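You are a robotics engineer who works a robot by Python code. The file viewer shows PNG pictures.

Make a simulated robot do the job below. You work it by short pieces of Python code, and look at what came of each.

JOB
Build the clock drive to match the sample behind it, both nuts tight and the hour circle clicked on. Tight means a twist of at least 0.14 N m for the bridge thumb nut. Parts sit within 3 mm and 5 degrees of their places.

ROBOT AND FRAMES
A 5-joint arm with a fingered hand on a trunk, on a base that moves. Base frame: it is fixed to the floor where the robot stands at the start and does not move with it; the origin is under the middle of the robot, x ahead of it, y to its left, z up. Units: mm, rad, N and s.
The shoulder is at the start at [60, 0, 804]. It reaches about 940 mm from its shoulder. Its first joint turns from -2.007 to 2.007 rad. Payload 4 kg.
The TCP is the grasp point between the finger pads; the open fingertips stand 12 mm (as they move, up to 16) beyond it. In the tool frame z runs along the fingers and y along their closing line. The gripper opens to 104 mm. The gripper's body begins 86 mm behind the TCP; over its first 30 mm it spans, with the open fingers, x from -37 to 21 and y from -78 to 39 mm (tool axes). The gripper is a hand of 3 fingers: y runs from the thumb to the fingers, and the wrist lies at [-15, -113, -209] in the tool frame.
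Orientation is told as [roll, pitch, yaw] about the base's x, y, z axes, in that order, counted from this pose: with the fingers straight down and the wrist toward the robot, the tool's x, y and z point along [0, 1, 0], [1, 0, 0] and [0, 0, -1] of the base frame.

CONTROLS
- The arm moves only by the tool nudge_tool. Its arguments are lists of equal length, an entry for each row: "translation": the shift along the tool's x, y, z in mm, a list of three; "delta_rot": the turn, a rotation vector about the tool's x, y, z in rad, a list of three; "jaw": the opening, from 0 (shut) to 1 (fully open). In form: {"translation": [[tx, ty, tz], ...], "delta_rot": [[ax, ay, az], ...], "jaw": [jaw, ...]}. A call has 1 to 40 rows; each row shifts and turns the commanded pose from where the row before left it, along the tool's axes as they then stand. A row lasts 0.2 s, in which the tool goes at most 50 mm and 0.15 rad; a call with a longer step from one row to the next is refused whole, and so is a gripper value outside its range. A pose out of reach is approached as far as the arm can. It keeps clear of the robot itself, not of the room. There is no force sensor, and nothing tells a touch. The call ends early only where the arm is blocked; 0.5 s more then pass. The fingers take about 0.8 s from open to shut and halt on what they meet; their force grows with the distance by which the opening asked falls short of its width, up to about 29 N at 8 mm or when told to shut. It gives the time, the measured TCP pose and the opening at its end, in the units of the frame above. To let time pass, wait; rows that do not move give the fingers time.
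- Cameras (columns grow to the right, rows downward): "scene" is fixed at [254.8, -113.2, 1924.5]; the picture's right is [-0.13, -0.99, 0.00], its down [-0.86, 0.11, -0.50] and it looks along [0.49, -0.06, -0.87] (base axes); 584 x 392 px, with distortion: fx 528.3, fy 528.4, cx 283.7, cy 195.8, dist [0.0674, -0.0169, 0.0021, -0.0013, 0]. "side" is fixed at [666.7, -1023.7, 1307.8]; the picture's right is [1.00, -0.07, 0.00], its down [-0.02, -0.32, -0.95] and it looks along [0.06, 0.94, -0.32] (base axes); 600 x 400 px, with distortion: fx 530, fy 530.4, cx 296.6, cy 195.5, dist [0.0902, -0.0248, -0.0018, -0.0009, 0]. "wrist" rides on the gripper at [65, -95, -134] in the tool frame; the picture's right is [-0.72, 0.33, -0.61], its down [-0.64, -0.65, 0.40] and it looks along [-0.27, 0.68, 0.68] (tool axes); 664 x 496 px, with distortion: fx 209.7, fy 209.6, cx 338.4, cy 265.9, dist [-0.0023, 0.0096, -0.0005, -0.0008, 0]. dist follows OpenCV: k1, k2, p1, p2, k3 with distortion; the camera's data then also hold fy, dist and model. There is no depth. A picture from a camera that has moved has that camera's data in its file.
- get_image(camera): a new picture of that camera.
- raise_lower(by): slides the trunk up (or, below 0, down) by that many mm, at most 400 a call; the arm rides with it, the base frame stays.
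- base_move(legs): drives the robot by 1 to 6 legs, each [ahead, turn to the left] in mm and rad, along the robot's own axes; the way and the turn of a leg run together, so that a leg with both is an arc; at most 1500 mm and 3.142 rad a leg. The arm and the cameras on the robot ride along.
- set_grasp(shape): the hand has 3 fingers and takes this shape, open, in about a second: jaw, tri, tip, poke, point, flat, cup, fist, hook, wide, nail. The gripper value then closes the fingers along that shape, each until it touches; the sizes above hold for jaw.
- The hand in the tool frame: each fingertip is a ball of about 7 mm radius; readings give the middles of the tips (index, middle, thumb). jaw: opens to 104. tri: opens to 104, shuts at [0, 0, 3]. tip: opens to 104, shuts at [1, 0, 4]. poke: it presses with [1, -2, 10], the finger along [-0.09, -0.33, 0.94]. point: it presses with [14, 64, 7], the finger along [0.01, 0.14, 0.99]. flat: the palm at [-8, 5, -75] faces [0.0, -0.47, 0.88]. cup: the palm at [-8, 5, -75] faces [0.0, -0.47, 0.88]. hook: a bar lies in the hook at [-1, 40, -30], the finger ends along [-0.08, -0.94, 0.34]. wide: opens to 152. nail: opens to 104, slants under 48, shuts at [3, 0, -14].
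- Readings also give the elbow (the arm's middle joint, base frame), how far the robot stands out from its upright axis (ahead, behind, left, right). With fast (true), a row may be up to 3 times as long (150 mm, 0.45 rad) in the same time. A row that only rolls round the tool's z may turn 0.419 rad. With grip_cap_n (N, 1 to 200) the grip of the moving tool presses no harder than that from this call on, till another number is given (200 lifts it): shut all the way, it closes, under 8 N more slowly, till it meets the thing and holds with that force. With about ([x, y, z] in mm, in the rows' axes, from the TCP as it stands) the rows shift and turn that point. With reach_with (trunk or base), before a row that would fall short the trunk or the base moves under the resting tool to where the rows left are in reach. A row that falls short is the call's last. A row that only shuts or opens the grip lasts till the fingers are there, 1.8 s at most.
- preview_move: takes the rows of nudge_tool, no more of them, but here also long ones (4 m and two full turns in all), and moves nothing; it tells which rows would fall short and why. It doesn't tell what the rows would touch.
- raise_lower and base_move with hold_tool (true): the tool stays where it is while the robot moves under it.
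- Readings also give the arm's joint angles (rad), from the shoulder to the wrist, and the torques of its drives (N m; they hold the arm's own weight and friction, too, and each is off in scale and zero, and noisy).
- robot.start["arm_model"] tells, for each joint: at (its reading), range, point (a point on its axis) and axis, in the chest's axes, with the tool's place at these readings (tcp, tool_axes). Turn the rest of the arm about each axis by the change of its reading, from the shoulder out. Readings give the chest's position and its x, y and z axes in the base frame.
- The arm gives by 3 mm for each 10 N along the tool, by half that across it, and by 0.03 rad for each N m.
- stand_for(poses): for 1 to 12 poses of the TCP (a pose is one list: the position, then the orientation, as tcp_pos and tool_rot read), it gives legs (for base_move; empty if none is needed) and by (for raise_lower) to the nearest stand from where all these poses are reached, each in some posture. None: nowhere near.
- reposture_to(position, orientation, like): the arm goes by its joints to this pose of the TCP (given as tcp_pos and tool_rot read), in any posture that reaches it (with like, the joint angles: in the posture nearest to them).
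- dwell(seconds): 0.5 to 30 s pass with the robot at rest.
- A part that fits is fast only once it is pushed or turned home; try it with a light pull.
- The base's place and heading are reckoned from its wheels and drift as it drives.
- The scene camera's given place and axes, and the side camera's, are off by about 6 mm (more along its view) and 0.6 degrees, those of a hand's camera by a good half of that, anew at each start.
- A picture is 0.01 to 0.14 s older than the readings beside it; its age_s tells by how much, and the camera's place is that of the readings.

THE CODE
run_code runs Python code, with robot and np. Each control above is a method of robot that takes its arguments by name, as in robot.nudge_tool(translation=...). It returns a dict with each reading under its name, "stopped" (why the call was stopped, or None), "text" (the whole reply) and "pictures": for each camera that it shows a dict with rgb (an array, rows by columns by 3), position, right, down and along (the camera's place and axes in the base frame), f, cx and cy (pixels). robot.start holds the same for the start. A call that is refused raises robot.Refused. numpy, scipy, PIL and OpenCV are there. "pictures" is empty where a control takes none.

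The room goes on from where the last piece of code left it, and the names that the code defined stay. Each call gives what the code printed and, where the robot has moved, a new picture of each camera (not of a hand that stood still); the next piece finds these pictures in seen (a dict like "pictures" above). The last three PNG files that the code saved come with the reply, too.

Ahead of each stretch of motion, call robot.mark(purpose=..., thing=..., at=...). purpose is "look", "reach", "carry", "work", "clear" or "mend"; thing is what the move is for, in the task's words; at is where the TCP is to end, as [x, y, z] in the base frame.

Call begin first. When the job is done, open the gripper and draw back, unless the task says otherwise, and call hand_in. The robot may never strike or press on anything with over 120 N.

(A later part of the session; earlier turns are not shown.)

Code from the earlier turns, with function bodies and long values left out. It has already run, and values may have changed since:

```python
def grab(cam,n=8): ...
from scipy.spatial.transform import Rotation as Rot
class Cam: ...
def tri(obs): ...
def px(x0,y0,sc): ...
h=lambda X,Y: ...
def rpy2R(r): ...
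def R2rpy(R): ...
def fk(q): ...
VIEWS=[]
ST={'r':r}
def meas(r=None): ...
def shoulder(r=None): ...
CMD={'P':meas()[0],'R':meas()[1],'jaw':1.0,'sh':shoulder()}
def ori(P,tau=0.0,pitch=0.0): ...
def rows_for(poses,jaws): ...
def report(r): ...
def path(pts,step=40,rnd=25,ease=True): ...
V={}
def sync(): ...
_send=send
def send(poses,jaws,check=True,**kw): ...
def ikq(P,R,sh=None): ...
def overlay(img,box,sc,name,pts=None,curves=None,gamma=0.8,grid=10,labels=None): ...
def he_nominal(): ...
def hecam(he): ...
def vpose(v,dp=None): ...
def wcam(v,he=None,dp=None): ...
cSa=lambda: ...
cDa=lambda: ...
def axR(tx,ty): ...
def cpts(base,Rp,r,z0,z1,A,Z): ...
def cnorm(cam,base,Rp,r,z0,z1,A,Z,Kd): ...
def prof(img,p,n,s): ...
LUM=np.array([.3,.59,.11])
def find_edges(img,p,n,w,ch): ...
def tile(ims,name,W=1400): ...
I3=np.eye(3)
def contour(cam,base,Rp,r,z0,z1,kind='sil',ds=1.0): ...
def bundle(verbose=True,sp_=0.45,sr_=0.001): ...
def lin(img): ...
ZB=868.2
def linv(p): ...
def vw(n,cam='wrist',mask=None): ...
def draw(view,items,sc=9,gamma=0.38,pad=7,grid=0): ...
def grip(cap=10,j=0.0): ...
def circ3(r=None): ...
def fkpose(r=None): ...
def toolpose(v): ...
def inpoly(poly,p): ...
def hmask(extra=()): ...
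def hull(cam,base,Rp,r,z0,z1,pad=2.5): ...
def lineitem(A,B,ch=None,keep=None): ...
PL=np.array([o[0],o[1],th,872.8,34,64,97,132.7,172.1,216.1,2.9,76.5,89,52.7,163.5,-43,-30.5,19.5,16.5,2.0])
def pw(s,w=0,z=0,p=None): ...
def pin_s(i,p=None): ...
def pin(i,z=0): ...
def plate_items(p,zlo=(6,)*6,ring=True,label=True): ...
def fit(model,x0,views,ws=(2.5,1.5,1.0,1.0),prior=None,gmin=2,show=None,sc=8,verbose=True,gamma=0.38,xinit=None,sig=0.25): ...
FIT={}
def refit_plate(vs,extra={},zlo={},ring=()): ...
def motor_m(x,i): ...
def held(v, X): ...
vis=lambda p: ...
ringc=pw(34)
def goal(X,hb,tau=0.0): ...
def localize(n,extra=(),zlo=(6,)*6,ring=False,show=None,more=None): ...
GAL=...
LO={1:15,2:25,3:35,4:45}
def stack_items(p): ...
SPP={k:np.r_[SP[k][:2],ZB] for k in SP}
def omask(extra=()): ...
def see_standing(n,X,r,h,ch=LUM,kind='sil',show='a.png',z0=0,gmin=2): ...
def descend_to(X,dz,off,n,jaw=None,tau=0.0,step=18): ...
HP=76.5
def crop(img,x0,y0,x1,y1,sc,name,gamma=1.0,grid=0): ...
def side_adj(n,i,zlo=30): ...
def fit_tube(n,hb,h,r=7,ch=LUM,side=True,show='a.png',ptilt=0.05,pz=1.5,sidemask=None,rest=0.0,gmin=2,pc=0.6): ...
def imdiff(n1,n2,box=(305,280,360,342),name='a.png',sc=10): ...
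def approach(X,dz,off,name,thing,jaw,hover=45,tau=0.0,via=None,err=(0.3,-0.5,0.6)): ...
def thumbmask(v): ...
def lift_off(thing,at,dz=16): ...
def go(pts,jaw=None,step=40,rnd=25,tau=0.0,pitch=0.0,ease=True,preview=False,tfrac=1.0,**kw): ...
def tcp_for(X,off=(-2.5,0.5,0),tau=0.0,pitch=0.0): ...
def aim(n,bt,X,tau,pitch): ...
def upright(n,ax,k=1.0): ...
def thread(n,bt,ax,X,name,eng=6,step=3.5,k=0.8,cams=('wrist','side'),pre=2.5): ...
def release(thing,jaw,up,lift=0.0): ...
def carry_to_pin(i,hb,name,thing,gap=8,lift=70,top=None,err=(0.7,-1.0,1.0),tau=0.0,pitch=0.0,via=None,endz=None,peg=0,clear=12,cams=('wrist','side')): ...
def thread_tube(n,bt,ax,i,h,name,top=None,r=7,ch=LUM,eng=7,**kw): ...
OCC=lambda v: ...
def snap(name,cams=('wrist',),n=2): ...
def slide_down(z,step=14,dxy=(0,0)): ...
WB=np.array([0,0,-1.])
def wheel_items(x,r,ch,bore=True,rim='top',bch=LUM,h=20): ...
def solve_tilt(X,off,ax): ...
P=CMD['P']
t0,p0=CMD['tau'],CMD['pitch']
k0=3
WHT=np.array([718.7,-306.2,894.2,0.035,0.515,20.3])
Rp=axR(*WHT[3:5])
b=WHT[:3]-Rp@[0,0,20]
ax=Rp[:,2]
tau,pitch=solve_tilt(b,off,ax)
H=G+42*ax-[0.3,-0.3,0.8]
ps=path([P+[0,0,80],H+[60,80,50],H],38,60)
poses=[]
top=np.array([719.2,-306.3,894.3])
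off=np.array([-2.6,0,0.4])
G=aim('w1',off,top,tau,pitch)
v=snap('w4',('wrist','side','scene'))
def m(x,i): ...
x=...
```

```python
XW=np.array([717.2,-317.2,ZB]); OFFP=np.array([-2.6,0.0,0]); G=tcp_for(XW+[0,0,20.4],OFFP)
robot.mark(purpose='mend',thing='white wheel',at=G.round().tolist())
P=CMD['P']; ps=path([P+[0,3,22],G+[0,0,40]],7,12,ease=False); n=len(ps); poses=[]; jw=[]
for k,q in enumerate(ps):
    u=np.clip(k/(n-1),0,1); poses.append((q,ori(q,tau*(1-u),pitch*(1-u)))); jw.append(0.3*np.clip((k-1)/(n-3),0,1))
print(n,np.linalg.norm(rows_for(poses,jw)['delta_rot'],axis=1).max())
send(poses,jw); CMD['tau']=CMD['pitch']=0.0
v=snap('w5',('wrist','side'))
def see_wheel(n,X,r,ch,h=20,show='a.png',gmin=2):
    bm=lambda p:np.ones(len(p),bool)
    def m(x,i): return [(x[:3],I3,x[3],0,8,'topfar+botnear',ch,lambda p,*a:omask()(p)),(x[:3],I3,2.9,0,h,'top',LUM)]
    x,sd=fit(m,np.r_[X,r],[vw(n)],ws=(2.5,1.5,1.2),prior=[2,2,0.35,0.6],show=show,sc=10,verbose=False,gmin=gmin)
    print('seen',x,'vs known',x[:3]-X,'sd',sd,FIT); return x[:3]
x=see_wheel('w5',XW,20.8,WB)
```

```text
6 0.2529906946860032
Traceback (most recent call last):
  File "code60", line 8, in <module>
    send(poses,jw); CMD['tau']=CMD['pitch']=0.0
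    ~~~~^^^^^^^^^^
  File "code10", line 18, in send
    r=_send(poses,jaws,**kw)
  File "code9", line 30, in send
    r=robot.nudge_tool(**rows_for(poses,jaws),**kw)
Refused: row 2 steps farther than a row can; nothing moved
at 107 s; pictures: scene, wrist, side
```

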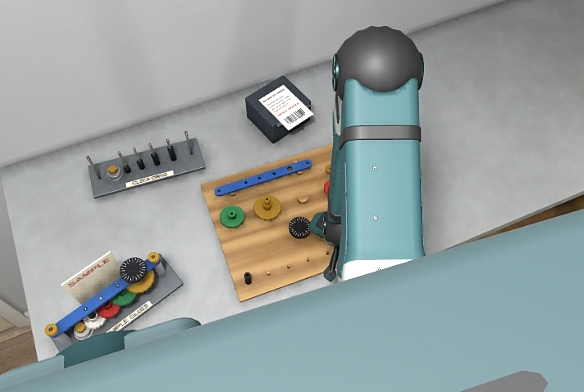

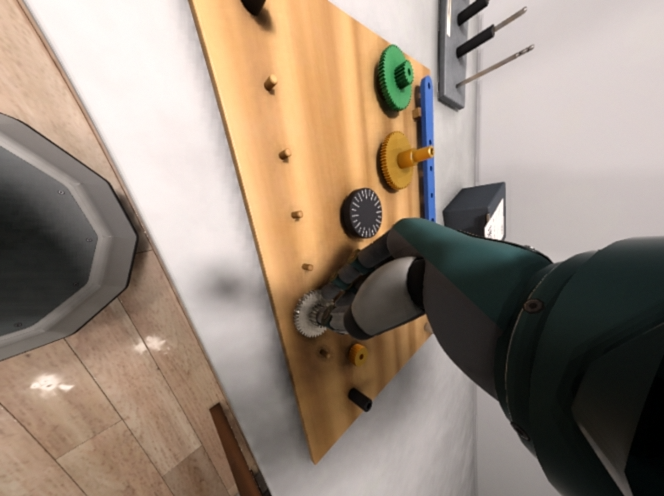

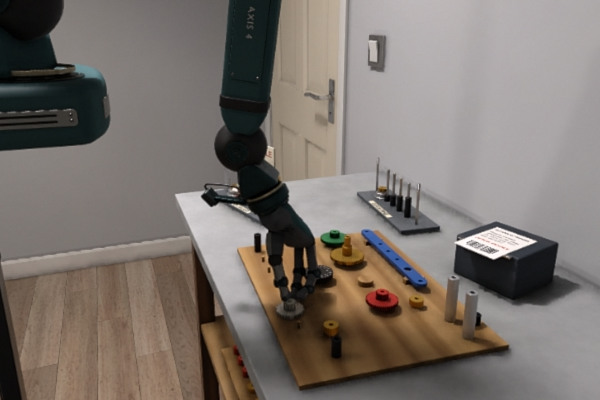

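```python
ps=[P+[0,1,8],P+[0,2,16]]; A=ps[-1]; B=G+[0,0,40]; n=9
poses=[(q,ori(q,tau,pitch)) for q in ps]; jw=[0,0.03]
for u in np.linspace(0,1,n+1)[1:]:
    q=A+(B-A)*[u,u,1-(1-u)**2]; w_=1-u; poses.append((q,ori(q,tau*w_**1.15,pitch*w_**1.15))); jw.append(min(0.3,0.03+0.4*u))
print(np.linalg.norm(rows_for(poses,jw)['delta_rot'],axis=1))
send(poses,jw); CMD['tau']=CMD['pitch']=0.0
v=snap('w5',('wrist','side'))
def see_wheel(n,X,r,ch,h=20,show='a.png',gmin=2):
    def m(x,i): return [(x[:3],I3,x[3],0,8,'topfar+botnear',ch,lambda p,*a:omask()(p)),(x[:3],I3,2.9,0,h,'top',LUM)]
    x,sd=fit(m,np.r_[X,r],[vw(n)],ws=(2.5,1.5,1.2),prior=[2,2,0.35,0.6],show=show,sc=10,verbose=False,gmin=gmin)
    print('seen',x,'vs known',x[:3]-X,'sd',sd,FIT); return x[:3]
x=see_wheel('w5',XW,20.8,WB)
```

```text
[0.   0.   0.17 0.16 0.15 0.14 0.12 0.11 0.1  0.08 0.07]
Traceback (most recent call last):
  File "code61", line 7, in <module>
    send(poses,jw); CMD['tau']=CMD['pitch']=0.0
    ~~~~^^^^^^^^^^
  File "code10", line 18, in send
    r=_send(poses,jaws,**kw)
  File "code9", line 30, in send
    r=robot.nudge_tool(**rows_for(poses,jaws),**kw)
Refused: row 3 steps farther than a row can; nothing moved
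at 107 s; pictures: scene, wrist, side
```

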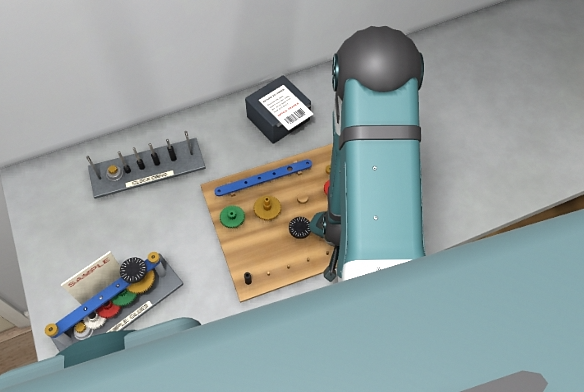

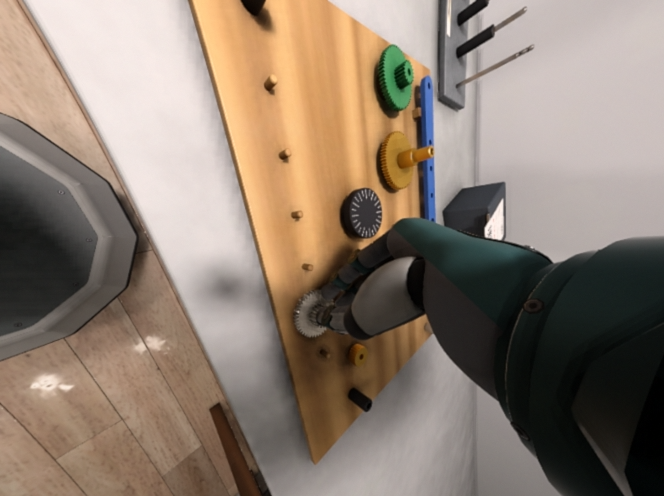

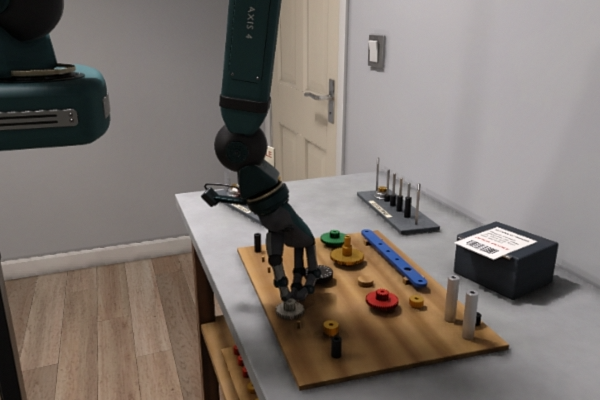

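```python
def split(poses,jaws,mr=0.14,mt=48):
    out=[];oj=[]; P,R,j=CMD['P'],CMD['R'],CMD['jaw']
    for (Pn,Rn),jn in zip(poses,jaws):
        rv=Rot.from_matrix(R.T@Rn).as_rotvec(); k=int(max(1,np.ceil(np.linalg.norm(rv)/mr),np.ceil(np.linalg.norm(Pn-P)/mt)))
        for u in np.linspace(0,1,k+1)[1:]: out.append((P+(Pn-P)*u,R@Rot.from_rotvec(rv*u).as_matrix())); oj.append(j+(jn-j)*u)
        P,R,j=Pn,Rn,jn
    return out,oj
def send(poses,jaws,check=True,**kw):
    poses,jaws=split(poses,jaws); assert len(poses)<=40,len(poses)
    if check:
        pv=robot.preview_move(**rows_for(poses,jaws))
        if 'would fall short: row' in pv['text']:
            print('PREVIEW:',pv['text']); raise RuntimeError('preview short')
    r=_send(poses,jaws,**kw)
    if 'out of reach' in r['text']: print(r['text'])
    return r
poses=[(q,ori(q,tau,pitch)) for q in ps]; jw=[0,0.03]
for u in np.linspace(0,1,n+1)[1:]:
    q=A+(B-A)*[u,u,1-(1-u)**2]; w_=1-u**1.12; poses.append((q,ori(q,tau*w_,pitch*w_))); jw.append(min(0.3,0.03+0.4*u))
send(poses,jw); CMD['tau']=CMD['pitch']=0.0
v=snap('w5',('wrist','side'))
def see_wheel(n,X,r,ch,h=20,show='a.png',gmin=2):
    def m(x,i): return [(x[:3],I3,x[3],0,8,'topfar+botnear',ch,lambda p,*a:omask()(p)),(x[:3],I3,2.9,0,h,'top',LUM)]
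    x,sd=fit(m,np.r_[X,r],[vw(n)],ws=(2.5,1.5,1.2),prior=[2,2,0.35,0.6],show=show,sc=10,verbose=False,gmin=gmin)
    print('seen',x,'vs known',x[:3]-X,'sd',sd,FIT); return x[:3]
x=see_wheel('w5',XW,20.8,WB)
```

```text
t 109.6 tcp [ 717.8 -314.8  929.7] err [-0.06 -0.12  1.1 ] rot err(deg) [-0.4   0.17  0.18] w 29.9 stop None
seen [ 716.67 -317.49  868.19   20.42] vs known [-0.53 -0.29 -0.01] sd [0.18 0.22 0.35 0.13] {'n': 60, 'med': np.float64(0.28913014512198354)}
at 110 s; pictures: scene, wrist, side, a.png
```

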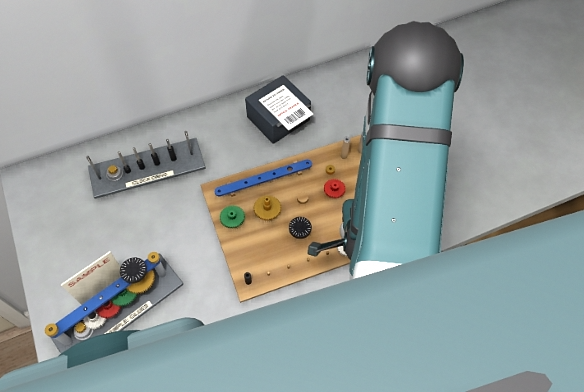

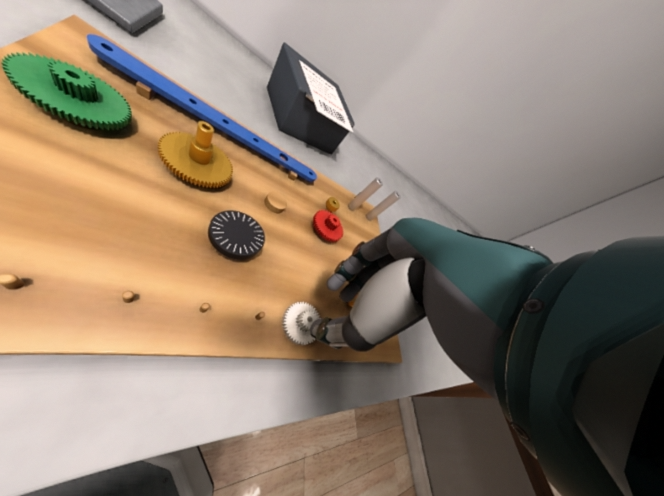

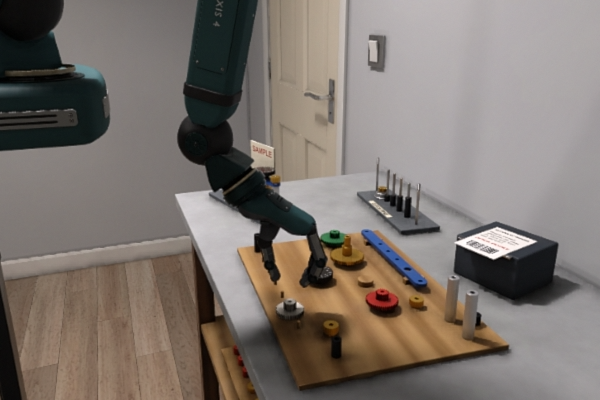

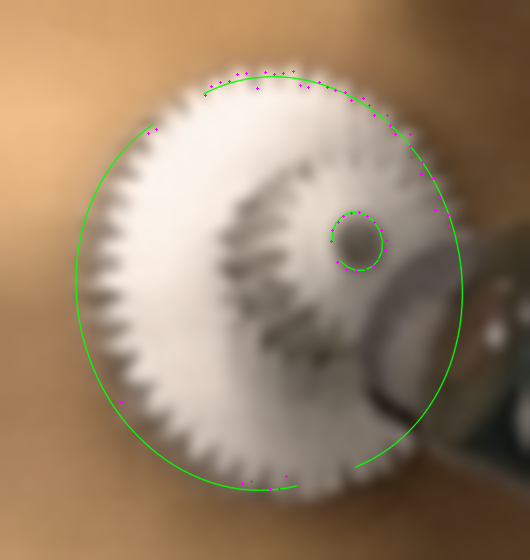

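```python
robot.mark(purpose='reach',thing='white wheel',at=G.round().tolist())
descend_to(x,20.8,OFFP,'w5',jaw=0.27,step=16)
grip(7); print(circ3())
v=snap('w6',('wrist','side')); hb=held(v,x); print('in tool',hb)
tile([crop(V['w6']['side']['avg'],268,272,318,322,10,None,0.5,10),crop(V['w6']['wrist']['avg'],290,272,360,345,8,None,0.55,10)],'a.png',W=1100)
```

```text
t 110.8 tcp [ 718.  -314.6  888.2] err [1.25 0.45 0.03] rot err(deg) [-0.23  0.11 -0.04] w 28.7 stop None
t 112.1 tcp [ 717.9 -314.5  888.4] err [1.15 0.55 0.23] rot err(deg) [-0.23  0.11 -0.04] w 11.7 stop None
[[5.7, 11.1, 4.2], [-11.1, 12.8, 3.1], [-0.4, -14.0, 3.3]]
(array([-3.89,  0.14]), np.float64(14.566126767874641))
in tool [-3.56  0.05 19.68]
at 112 s; pictures: scene, wrist, side, a.png
```

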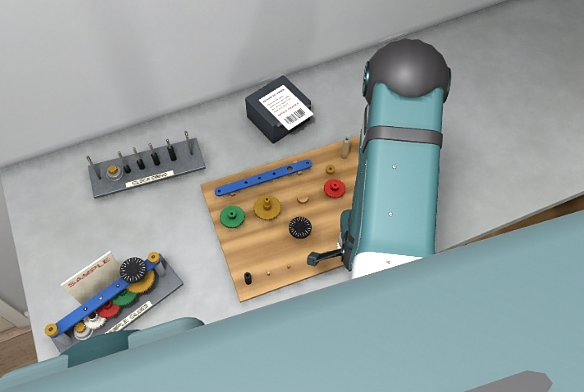

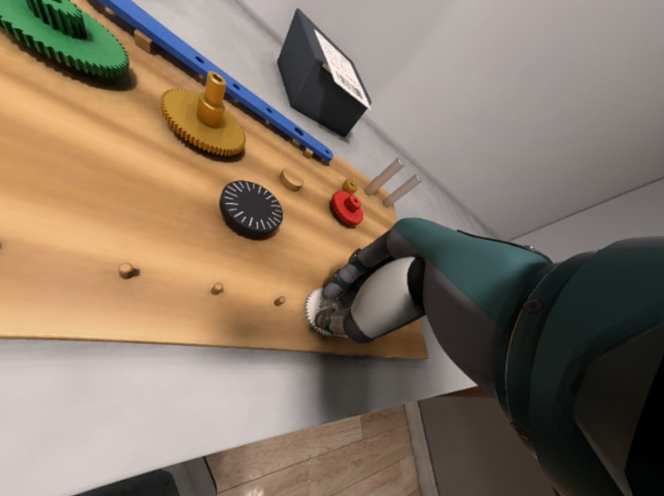

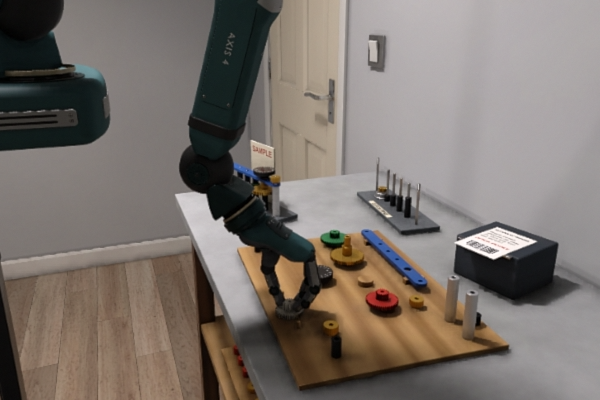

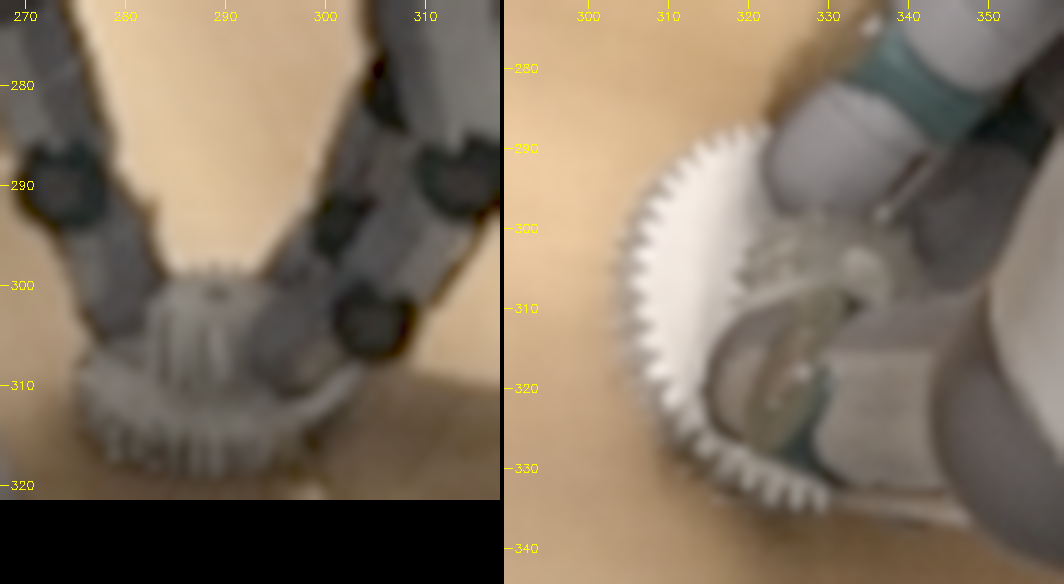

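```python
hb=np.array([-3.7,0.0,19.7]); ZLO=[6,25,35,45,55,6]
v=carry_to_pin(1,hb,'w7','white wheel',lift=50,via=[[800,-215,985]],endz=907,peg=16)
P,R=vpose(v); localize('w7',[hull(wcam(v),P+R@hb,I3,22,0,20)],zlo=ZLO)
P,R=vpose(v); b=P+R@hb
tile([draw(w_,[(b,I3,21,0,8,'botnear+top+sides'),(b,I3,9,8,20,'top'),(pin(1),I3,3,50,HP,'sides+top')],sc=12,pad=8,gamma=0.3) for w_ in (vw('w7'),vw('w7','side'))],'a.png')
```

```text
t 117.1 tcp [977.1 156.9 975.4] err [0.31 1.22 0.28] rot err(deg) [-0.11  0.11  0.15] w 10.4 stop None
[[6.0, 9.4, 3.8], [-11.1, 12.8, 3.1], [1.2, -12.3, 2.9]] (array([-4.68,  0.38]), np.float64(13.979079505230738))
loc w7 [ 0.   -1.   -0.13] [-0.   -0.01 -0.02] sd [0.1  0.07 0.19] {'n': 454, 'med': np.float64(0.10742002937074027)} err [-0.1   0.15  0.08]
at 117 s; pictures: scene, wrist, side, a.png
```

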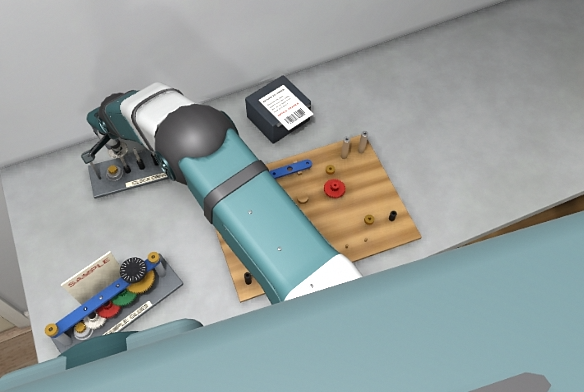

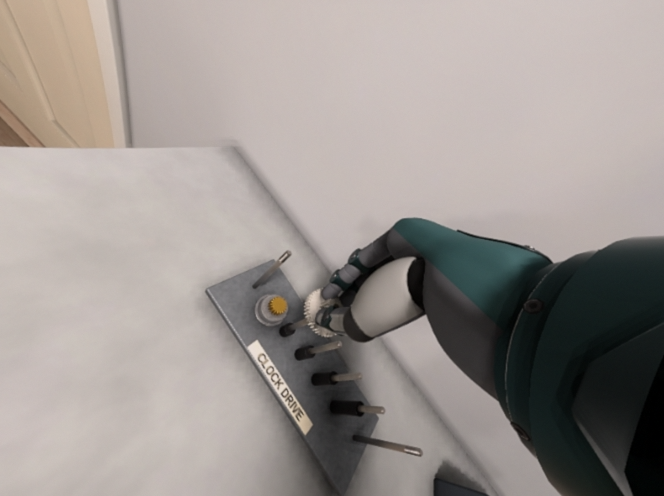

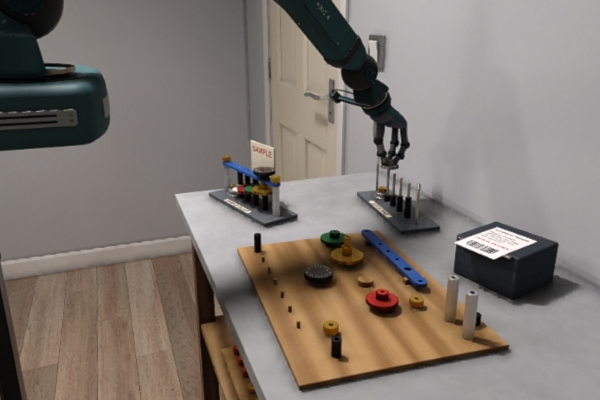

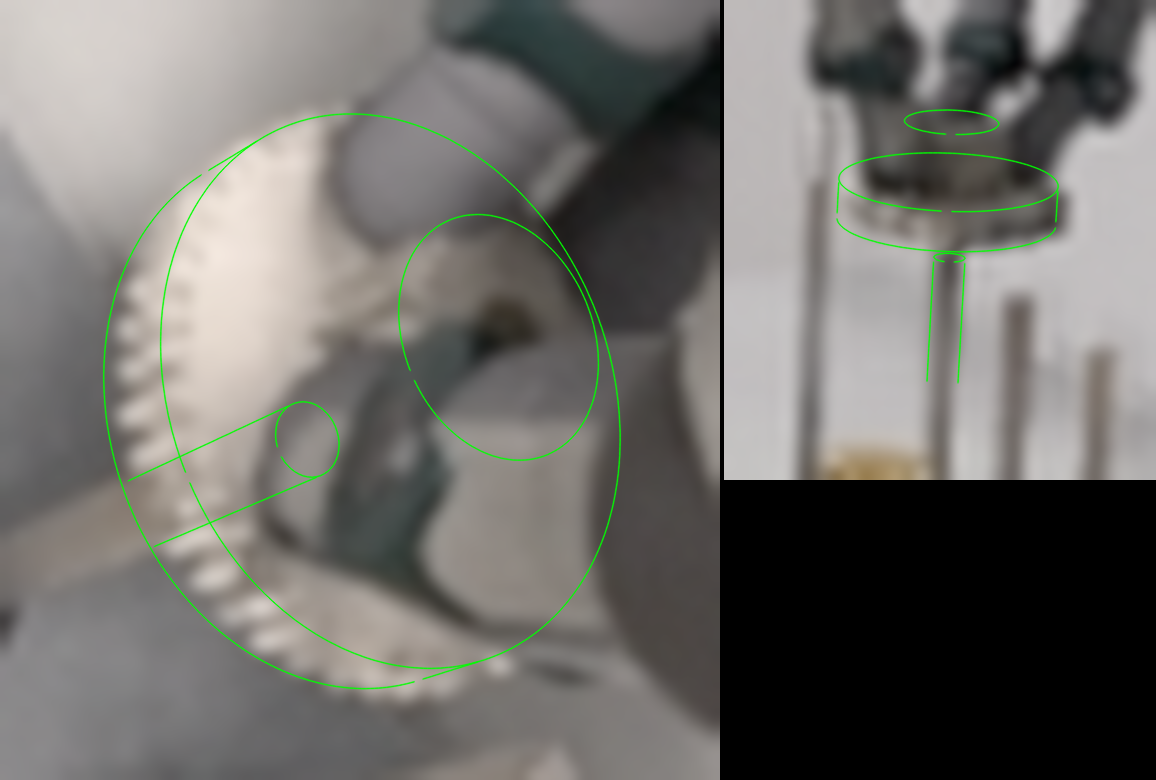

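```python
def fit_wheel(n,hb,r,ch,h=20,bore=True,show='a.png',gmin=2,side=True,pc=0.8,ptilt=0.04,pz=1.5,wmask=None,sch=None,c0=None,kind='botnear'):
    v=V[n]; P,R=vpose(v); c3=circ3(v['r'])[0] if c0 is None else c0; gz=hb[2]-3.7
    def pose(x):
        ax=np.array([x[3],x[4],-1.]); ax/=np.linalg.norm(ax); bt=np.array([x[0],x[1],3.7])-ax*x[2]; a=R@ax
        return P+R@bt,axR(a[0]/a[2],a[1]/a[2]),bt,ax
    tm=wmask or thumbmask(v)
    views=[vw(n,mask=tm)]+([vw(n,'side')] if side else [])
    def m(x,i):
        b,Rp=pose(x)[:2]
        if i==0: return [(b,Rp,r+x[5],0,8,kind,ch)]+([(b,Rp,2.95,0,h,'top',LUM)] if bore else [])
        return [(b,Rp,r+x[5],0,8,'botnear+sides',ch if sch is None else sch)]
    x,sd=fit(m,[c3[0],c3[1],gz,0,0,0],views,ws=(2,1.5,1,1),prior=[pc,pc,pz,ptilt,ptilt,0.4],show=show,sc=12,verbose=False,gmin=gmin)
    b,Rp,bt,ax=pose(x)
    print('wheel: grip centre',x[:2],'below',x[2].round(2),'lean deg (tool)',np.degrees(x[3:5]),'dr',x[5].round(2),'sd',sd[:3],np.degrees(sd[3:5]),FIT,'bottom in tool',bt)
    return b,Rp,bt,ax
b,Rp,bt,ax=fit_wheel('w7',hb,21.3,-LUM,sch=LUM); print('offset',b-pin(1,HP))
```

```text
wheel: grip centre [-5.08  1.54] below 15.76 lean deg (tool) [0.62 2.18] dr 0.27 sd [0.16 0.26 0.33] [1.01 1.12] {'n': 77, 'med': np.float64(0.17609177199987935)} bottom in tool [-5.25  0.94 19.45]
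offset [0.82 0.36 7.32]
at 117 s; pictures: a.png
```

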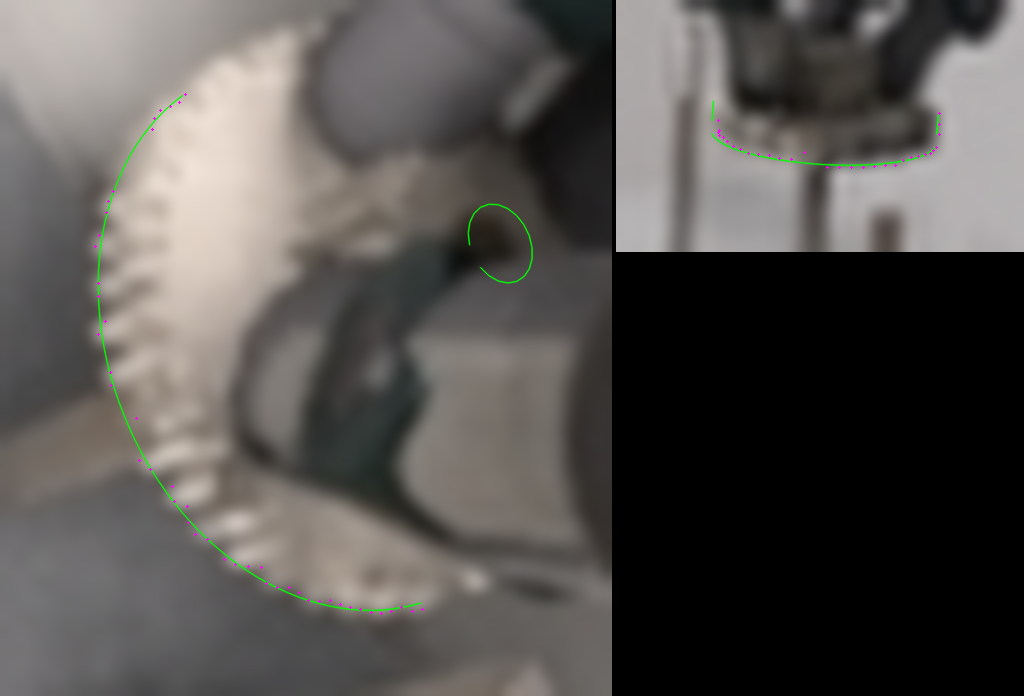

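```python
bt=np.array([-4.85,0.7,19.3]); ax=np.array([0.005,0.02,-1])
v=thread('w7',bt,ax,pin(1,HP),'w8',eng=7)
P,R=vpose(v); localize('w8',[hull(wcam(v),P+R@bt,I3,22,0,20)],zlo=ZLO)
b2,Rp,bt2,ax2=fit_wheel('w8',bt,21.3,-LUM,sch=LUM,show='b.png'); print('offset',b2-pin(1,HP),'lean',np.degrees(Rp[:2,2]))
imdiff('w7','w8',box=(298,280,353,342))
```

```text
t 118.6 tcp [976.4 156.3 962.1] err [0.22 1.38 1.45] rot err(deg) [ 0.04  0.07 -0.15] w 10.4 stop None
loc w8 [ 0.   -1.01  0.37] [-0.03 -0.   -0.02] sd [0.09 0.06 0.17] {'n': 461, 'med': np.float64(0.11275338511297553)} err [ 0.39 -0.13  1.26]
wheel: grip centre [-4.86  0.77] below 15.9 lean deg (tool) [-2.27  1.59] dr 0.33 sd [0.16 0.26 0.36] [1.02 1.15] {'n': 81, 'med': np.float64(0.12250281299868523)} bottom in tool [-4.23  0.33 19.58]
offset [-0.16  0.   -6.09] lean [ 1.93 -1.64]
at 119 s; pictures: scene, wrist, side, b.png, a.png
```

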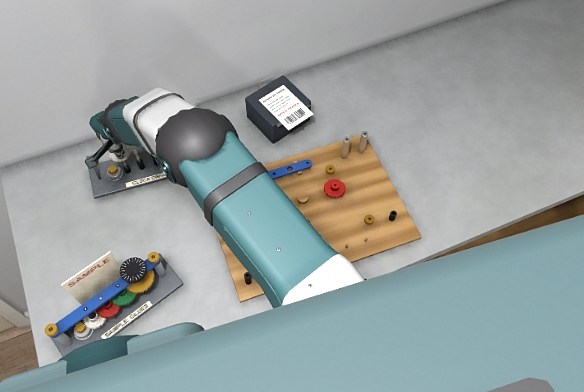

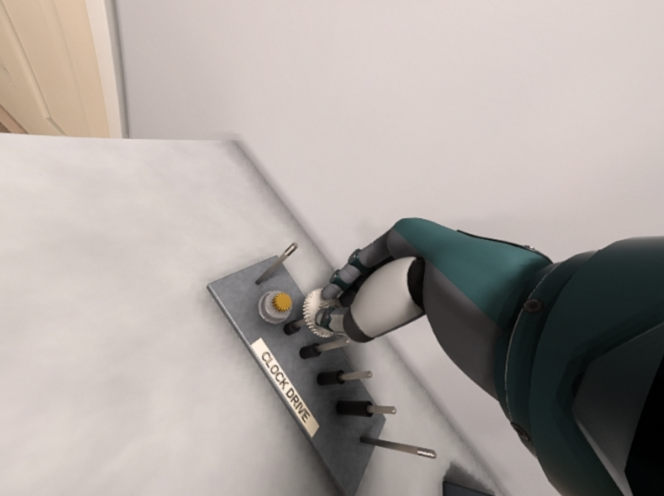

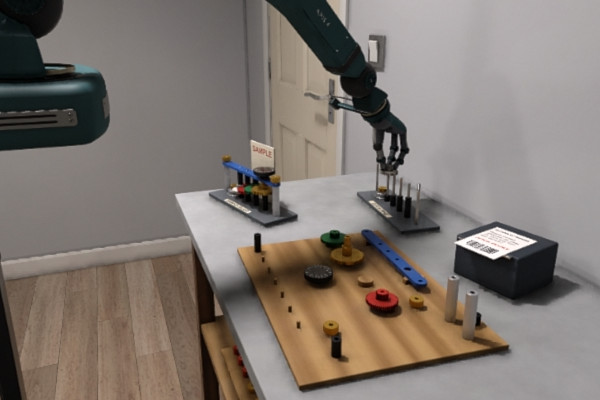

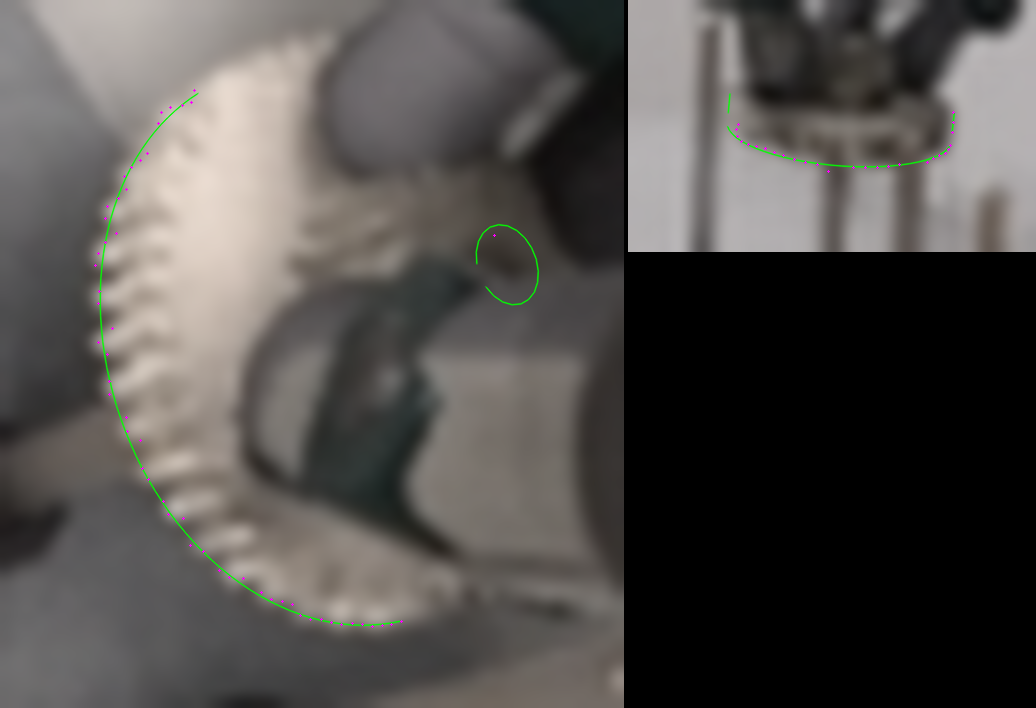

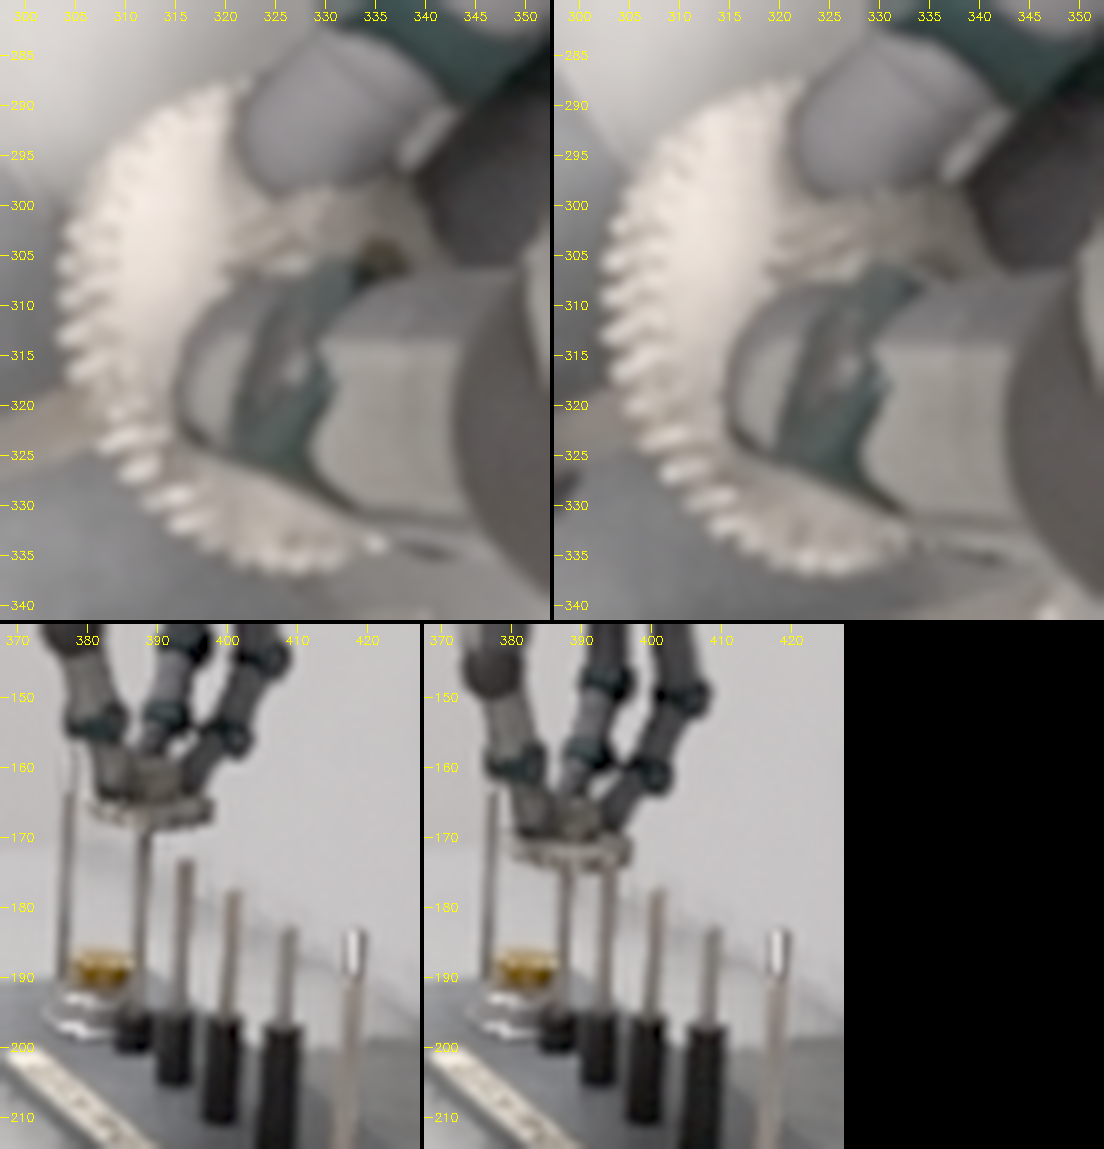

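```python
def slide2(z1,z2,dxy=(0,0),step=14,slow=3.0):
    e=vpose(VIEWS[-1])[0]-VIEWS[-1]['cmd'][0]; A=CMD['P'].copy(); A[:2]+=dxy; A[2]=z1-e[2]; B=A.copy(); B[2]=z2-e[2]
    ps=path([A],step)+[A+(B-A)*u for u in np.linspace(0,1,int(np.ceil((z1-z2)/slow))+1)[1:]]
    t,p=CMD['tau'],CMD['pitch']; send([(q,ori(q,t,p)) for q in ps],[CMD['jaw']]*len(ps)); return meas()[0][2]-z2
lag=slide2(872+27+19.5,872+15+19.5+0.3,dxy=(-0.3,0.2)); print('lag',lag,ST['r']['joint torques'])
v=snap('w9',('wrist','side'))
P,R=vpose(v); localize('w9',[hull(wcam(v),P+R@bt,I3,22,0,20)],zlo=[6,80,35,45,55,6])
P,R=vpose(v); print('height',(P+R@bt2)[2]-PL[3])
tile([draw(w_,[(pin(1),I3,21.5,15,23,'botnear+top'),(pin(1),I3,3,23,35,'top')],sc=12,pad=12,gamma=0.3) for w_ in (vw('w9'),vw('w9','side'))],'a.png')
```

```text
t 121.0 tcp [975.3 156.4 907.8] err [-0.58  1.28  2.26] rot err(deg) [-0.07  0.07 -0.13] w 10.0 stop None
lag 1.0 [0.44, -20.86, 0.29, -6.52, -0.05, -0.72, -0.01]
loc w9 [ 0.89 -0.2  -0.12] [-0.03  0.04 -0.02] sd [0.05 0.04 0.11] {'n': 598, 'med': np.float64(0.14749686188147282)} err [-0.32  0.49  1.48]
height 15.51831920072641
at 121 s; pictures: scene, wrist, side, a.png
```

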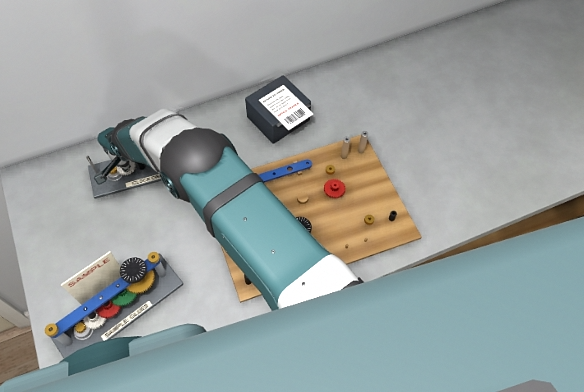

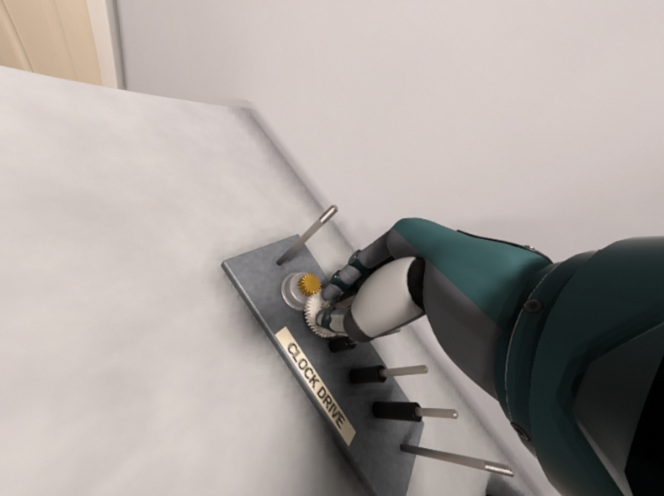

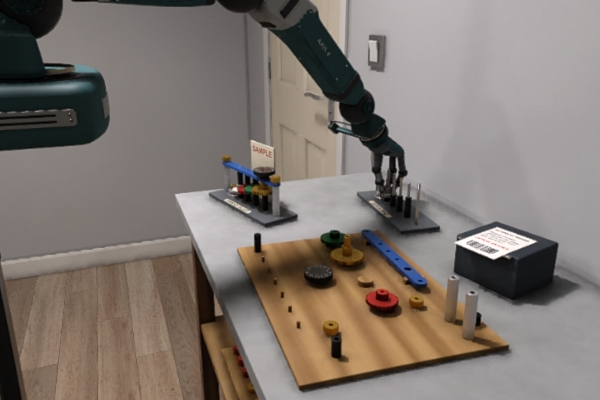

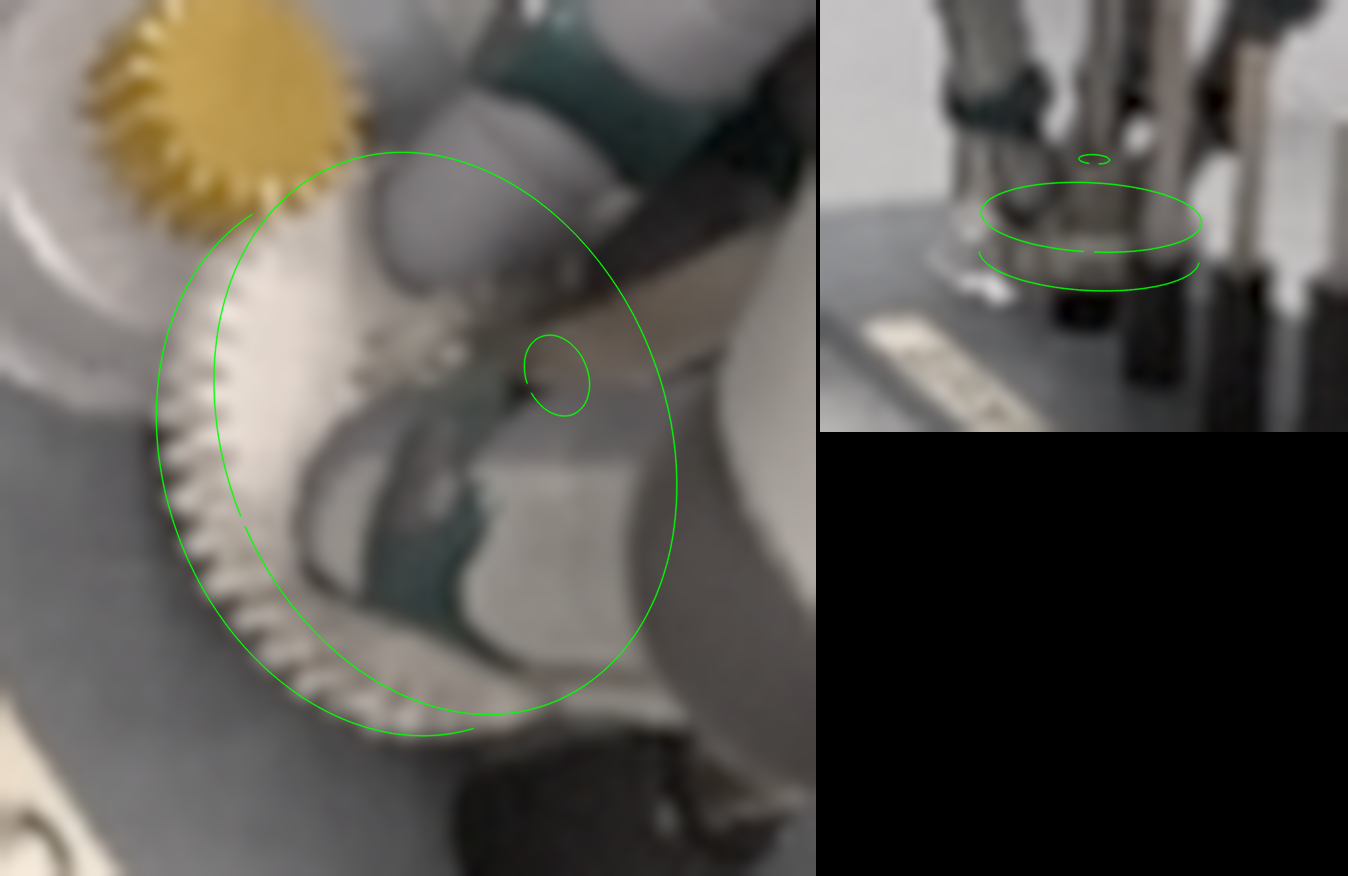

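```python
release('white wheel',0.27,80)
X=np.array([859.0,-317.0,876.2]); P=CMD['P']
approach(X,20.5,OFFP,'r1','red wheel',0.3,hover=42,via=[P+[0,0,92],np.r_[X[:2]+[20,80],985]])
x=see_wheel('r1',X,23.8,[-1,1,0])
tile([draw((cDa(),lin(grab('side',2)['avg'])),[(pin(1),I3,22,15,23,'botnear+top'),(pin(1),I3,10,23,35,'top')],sc=12,pad=15,gamma=0.3),draw((cSa(),lin(grab('scene',2)['avg'])),[(pin(1),I3,22,15,23,'botnear+top'),(pin(1),I3,10,23,35,'top'),(ringc,I3,10,16,23.5,'top')],sc=12,pad=12,gamma=0.4)],'b.png')
```

```text
t 126.4 tcp [ 859.7 -313.9  935.9] err [ 0.53  0.04 -2.2 ] rot err(deg) [-0.06  0.17  0.23] w 30.9 stop None
err [ 0.58  0.03 -1.92]
seen [ 860.24 -318.41  876.13   22.27] vs known [ 1.24 -1.41 -0.07] sd [0.19 0.22 0.35 0.11] {'n': 94, 'med': np.float64(0.39859834848292824)}
at 126 s; pictures: scene, wrist, side, a.png, b.png
```

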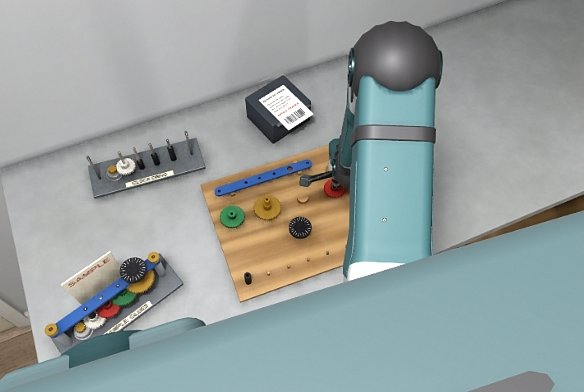

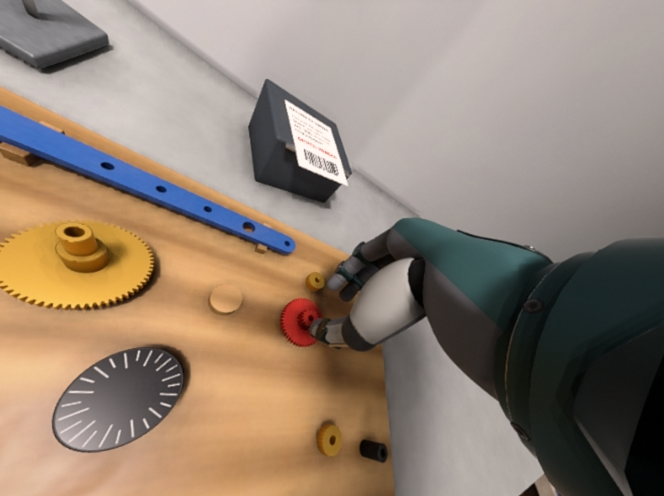

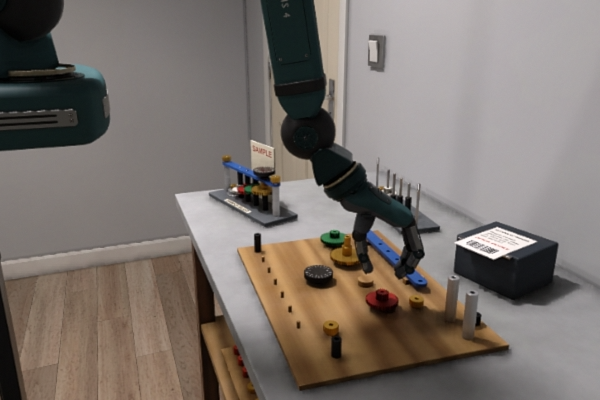

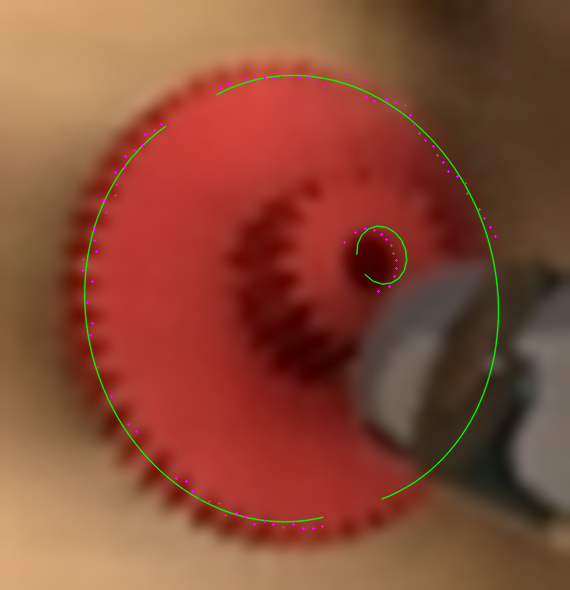

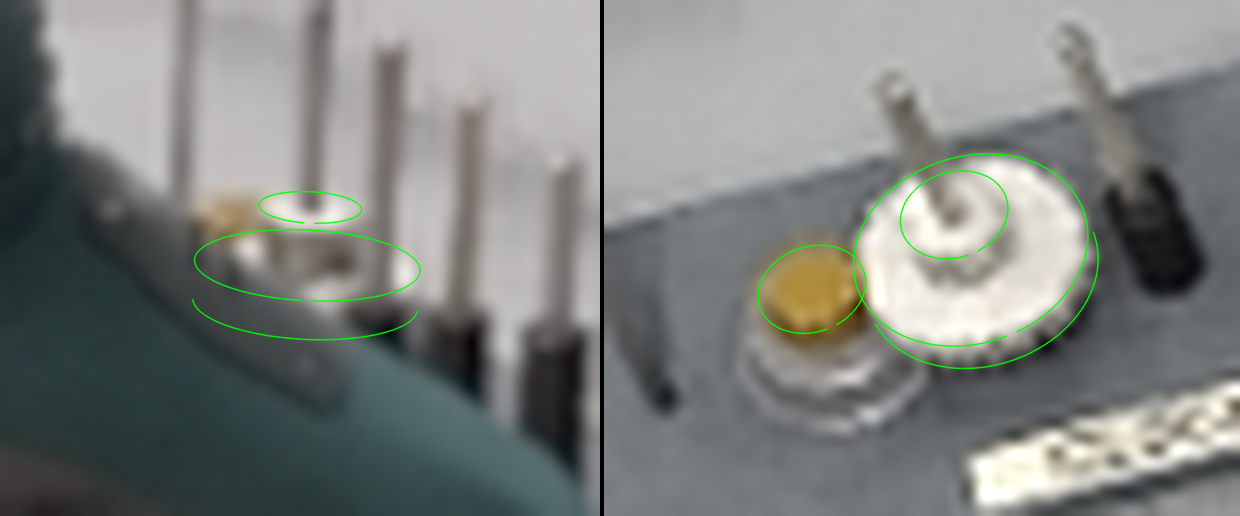

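```python
def see_bore(n,X,h,rb=3.0,show='a.png'):
    x,sd=fit(lambda x,i:[(x,I3,rb,0,h,'top',LUM)],X,[vw(n,mask=omask())],ws=(2,1.5,1.2),prior=[2,2,0.3],show=show,sc=14,verbose=False,gmin=1.0)
    print('seen',x,'vs known',x-X,'sd',sd,FIT); return x
x=see_bore('r1',X,20)
EM=np.array([0.1,-0.2,0.9])
def descend_to(X,dz,off,n=None,jaw=None,tau=0.0,step=16):
    G=tcp_for(X+[0,0,dz],off,tau)-EM
    go([G+[0,0,14],G],step=step,jaw=jaw,tau=tau,rnd=6); return G
assert np.linalg.norm((x-X)[:2])<1.5
x=(x+X)/2
descend_to(x,20.3,OFFP,jaw=0.27)
grip(7); print(circ3())
v=snap('r2',('wrist','side')); hb=held(v,x); print('in tool',hb)
tile([crop(V['r2']['side']['avg'],355,270,410,322,10,None,0.5,10),crop(V['r2']['wrist']['avg'],290,272,360,345,8,None,0.55,10)],'b.png',W=1200)
```

```text
seen [ 859.13 -317.11  876.21] vs known [ 0.13 -0.11  0.01] sd [0.24 0.24 0.3 ] {'n': 10, 'med': np.float64(0.07946605810426863)}
t 127.7 tcp [ 859.3 -314.8  896.2] err [-0.14 -0.5   0.6 ] rot err(deg) [-0.17  0.06  0.08] w 29.6 stop None
t 128.4 tcp [ 859.4 -314.7  896.2] err [-0.04 -0.4   0.6 ] rot err(deg) [-0.17  0.06  0.2 ] w 23.8 stop None
[[6.4, 18.0, 3.8], [-11.1, 14.4, 4.1], [0.6, -21.8, 3.0]]
(array([ 1.31, -1.58]), np.float64(20.23186140760497))
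in tool [-2.65  0.1  19.73]
at 129 s; pictures: scene, wrist, side, a.png, b.png
```

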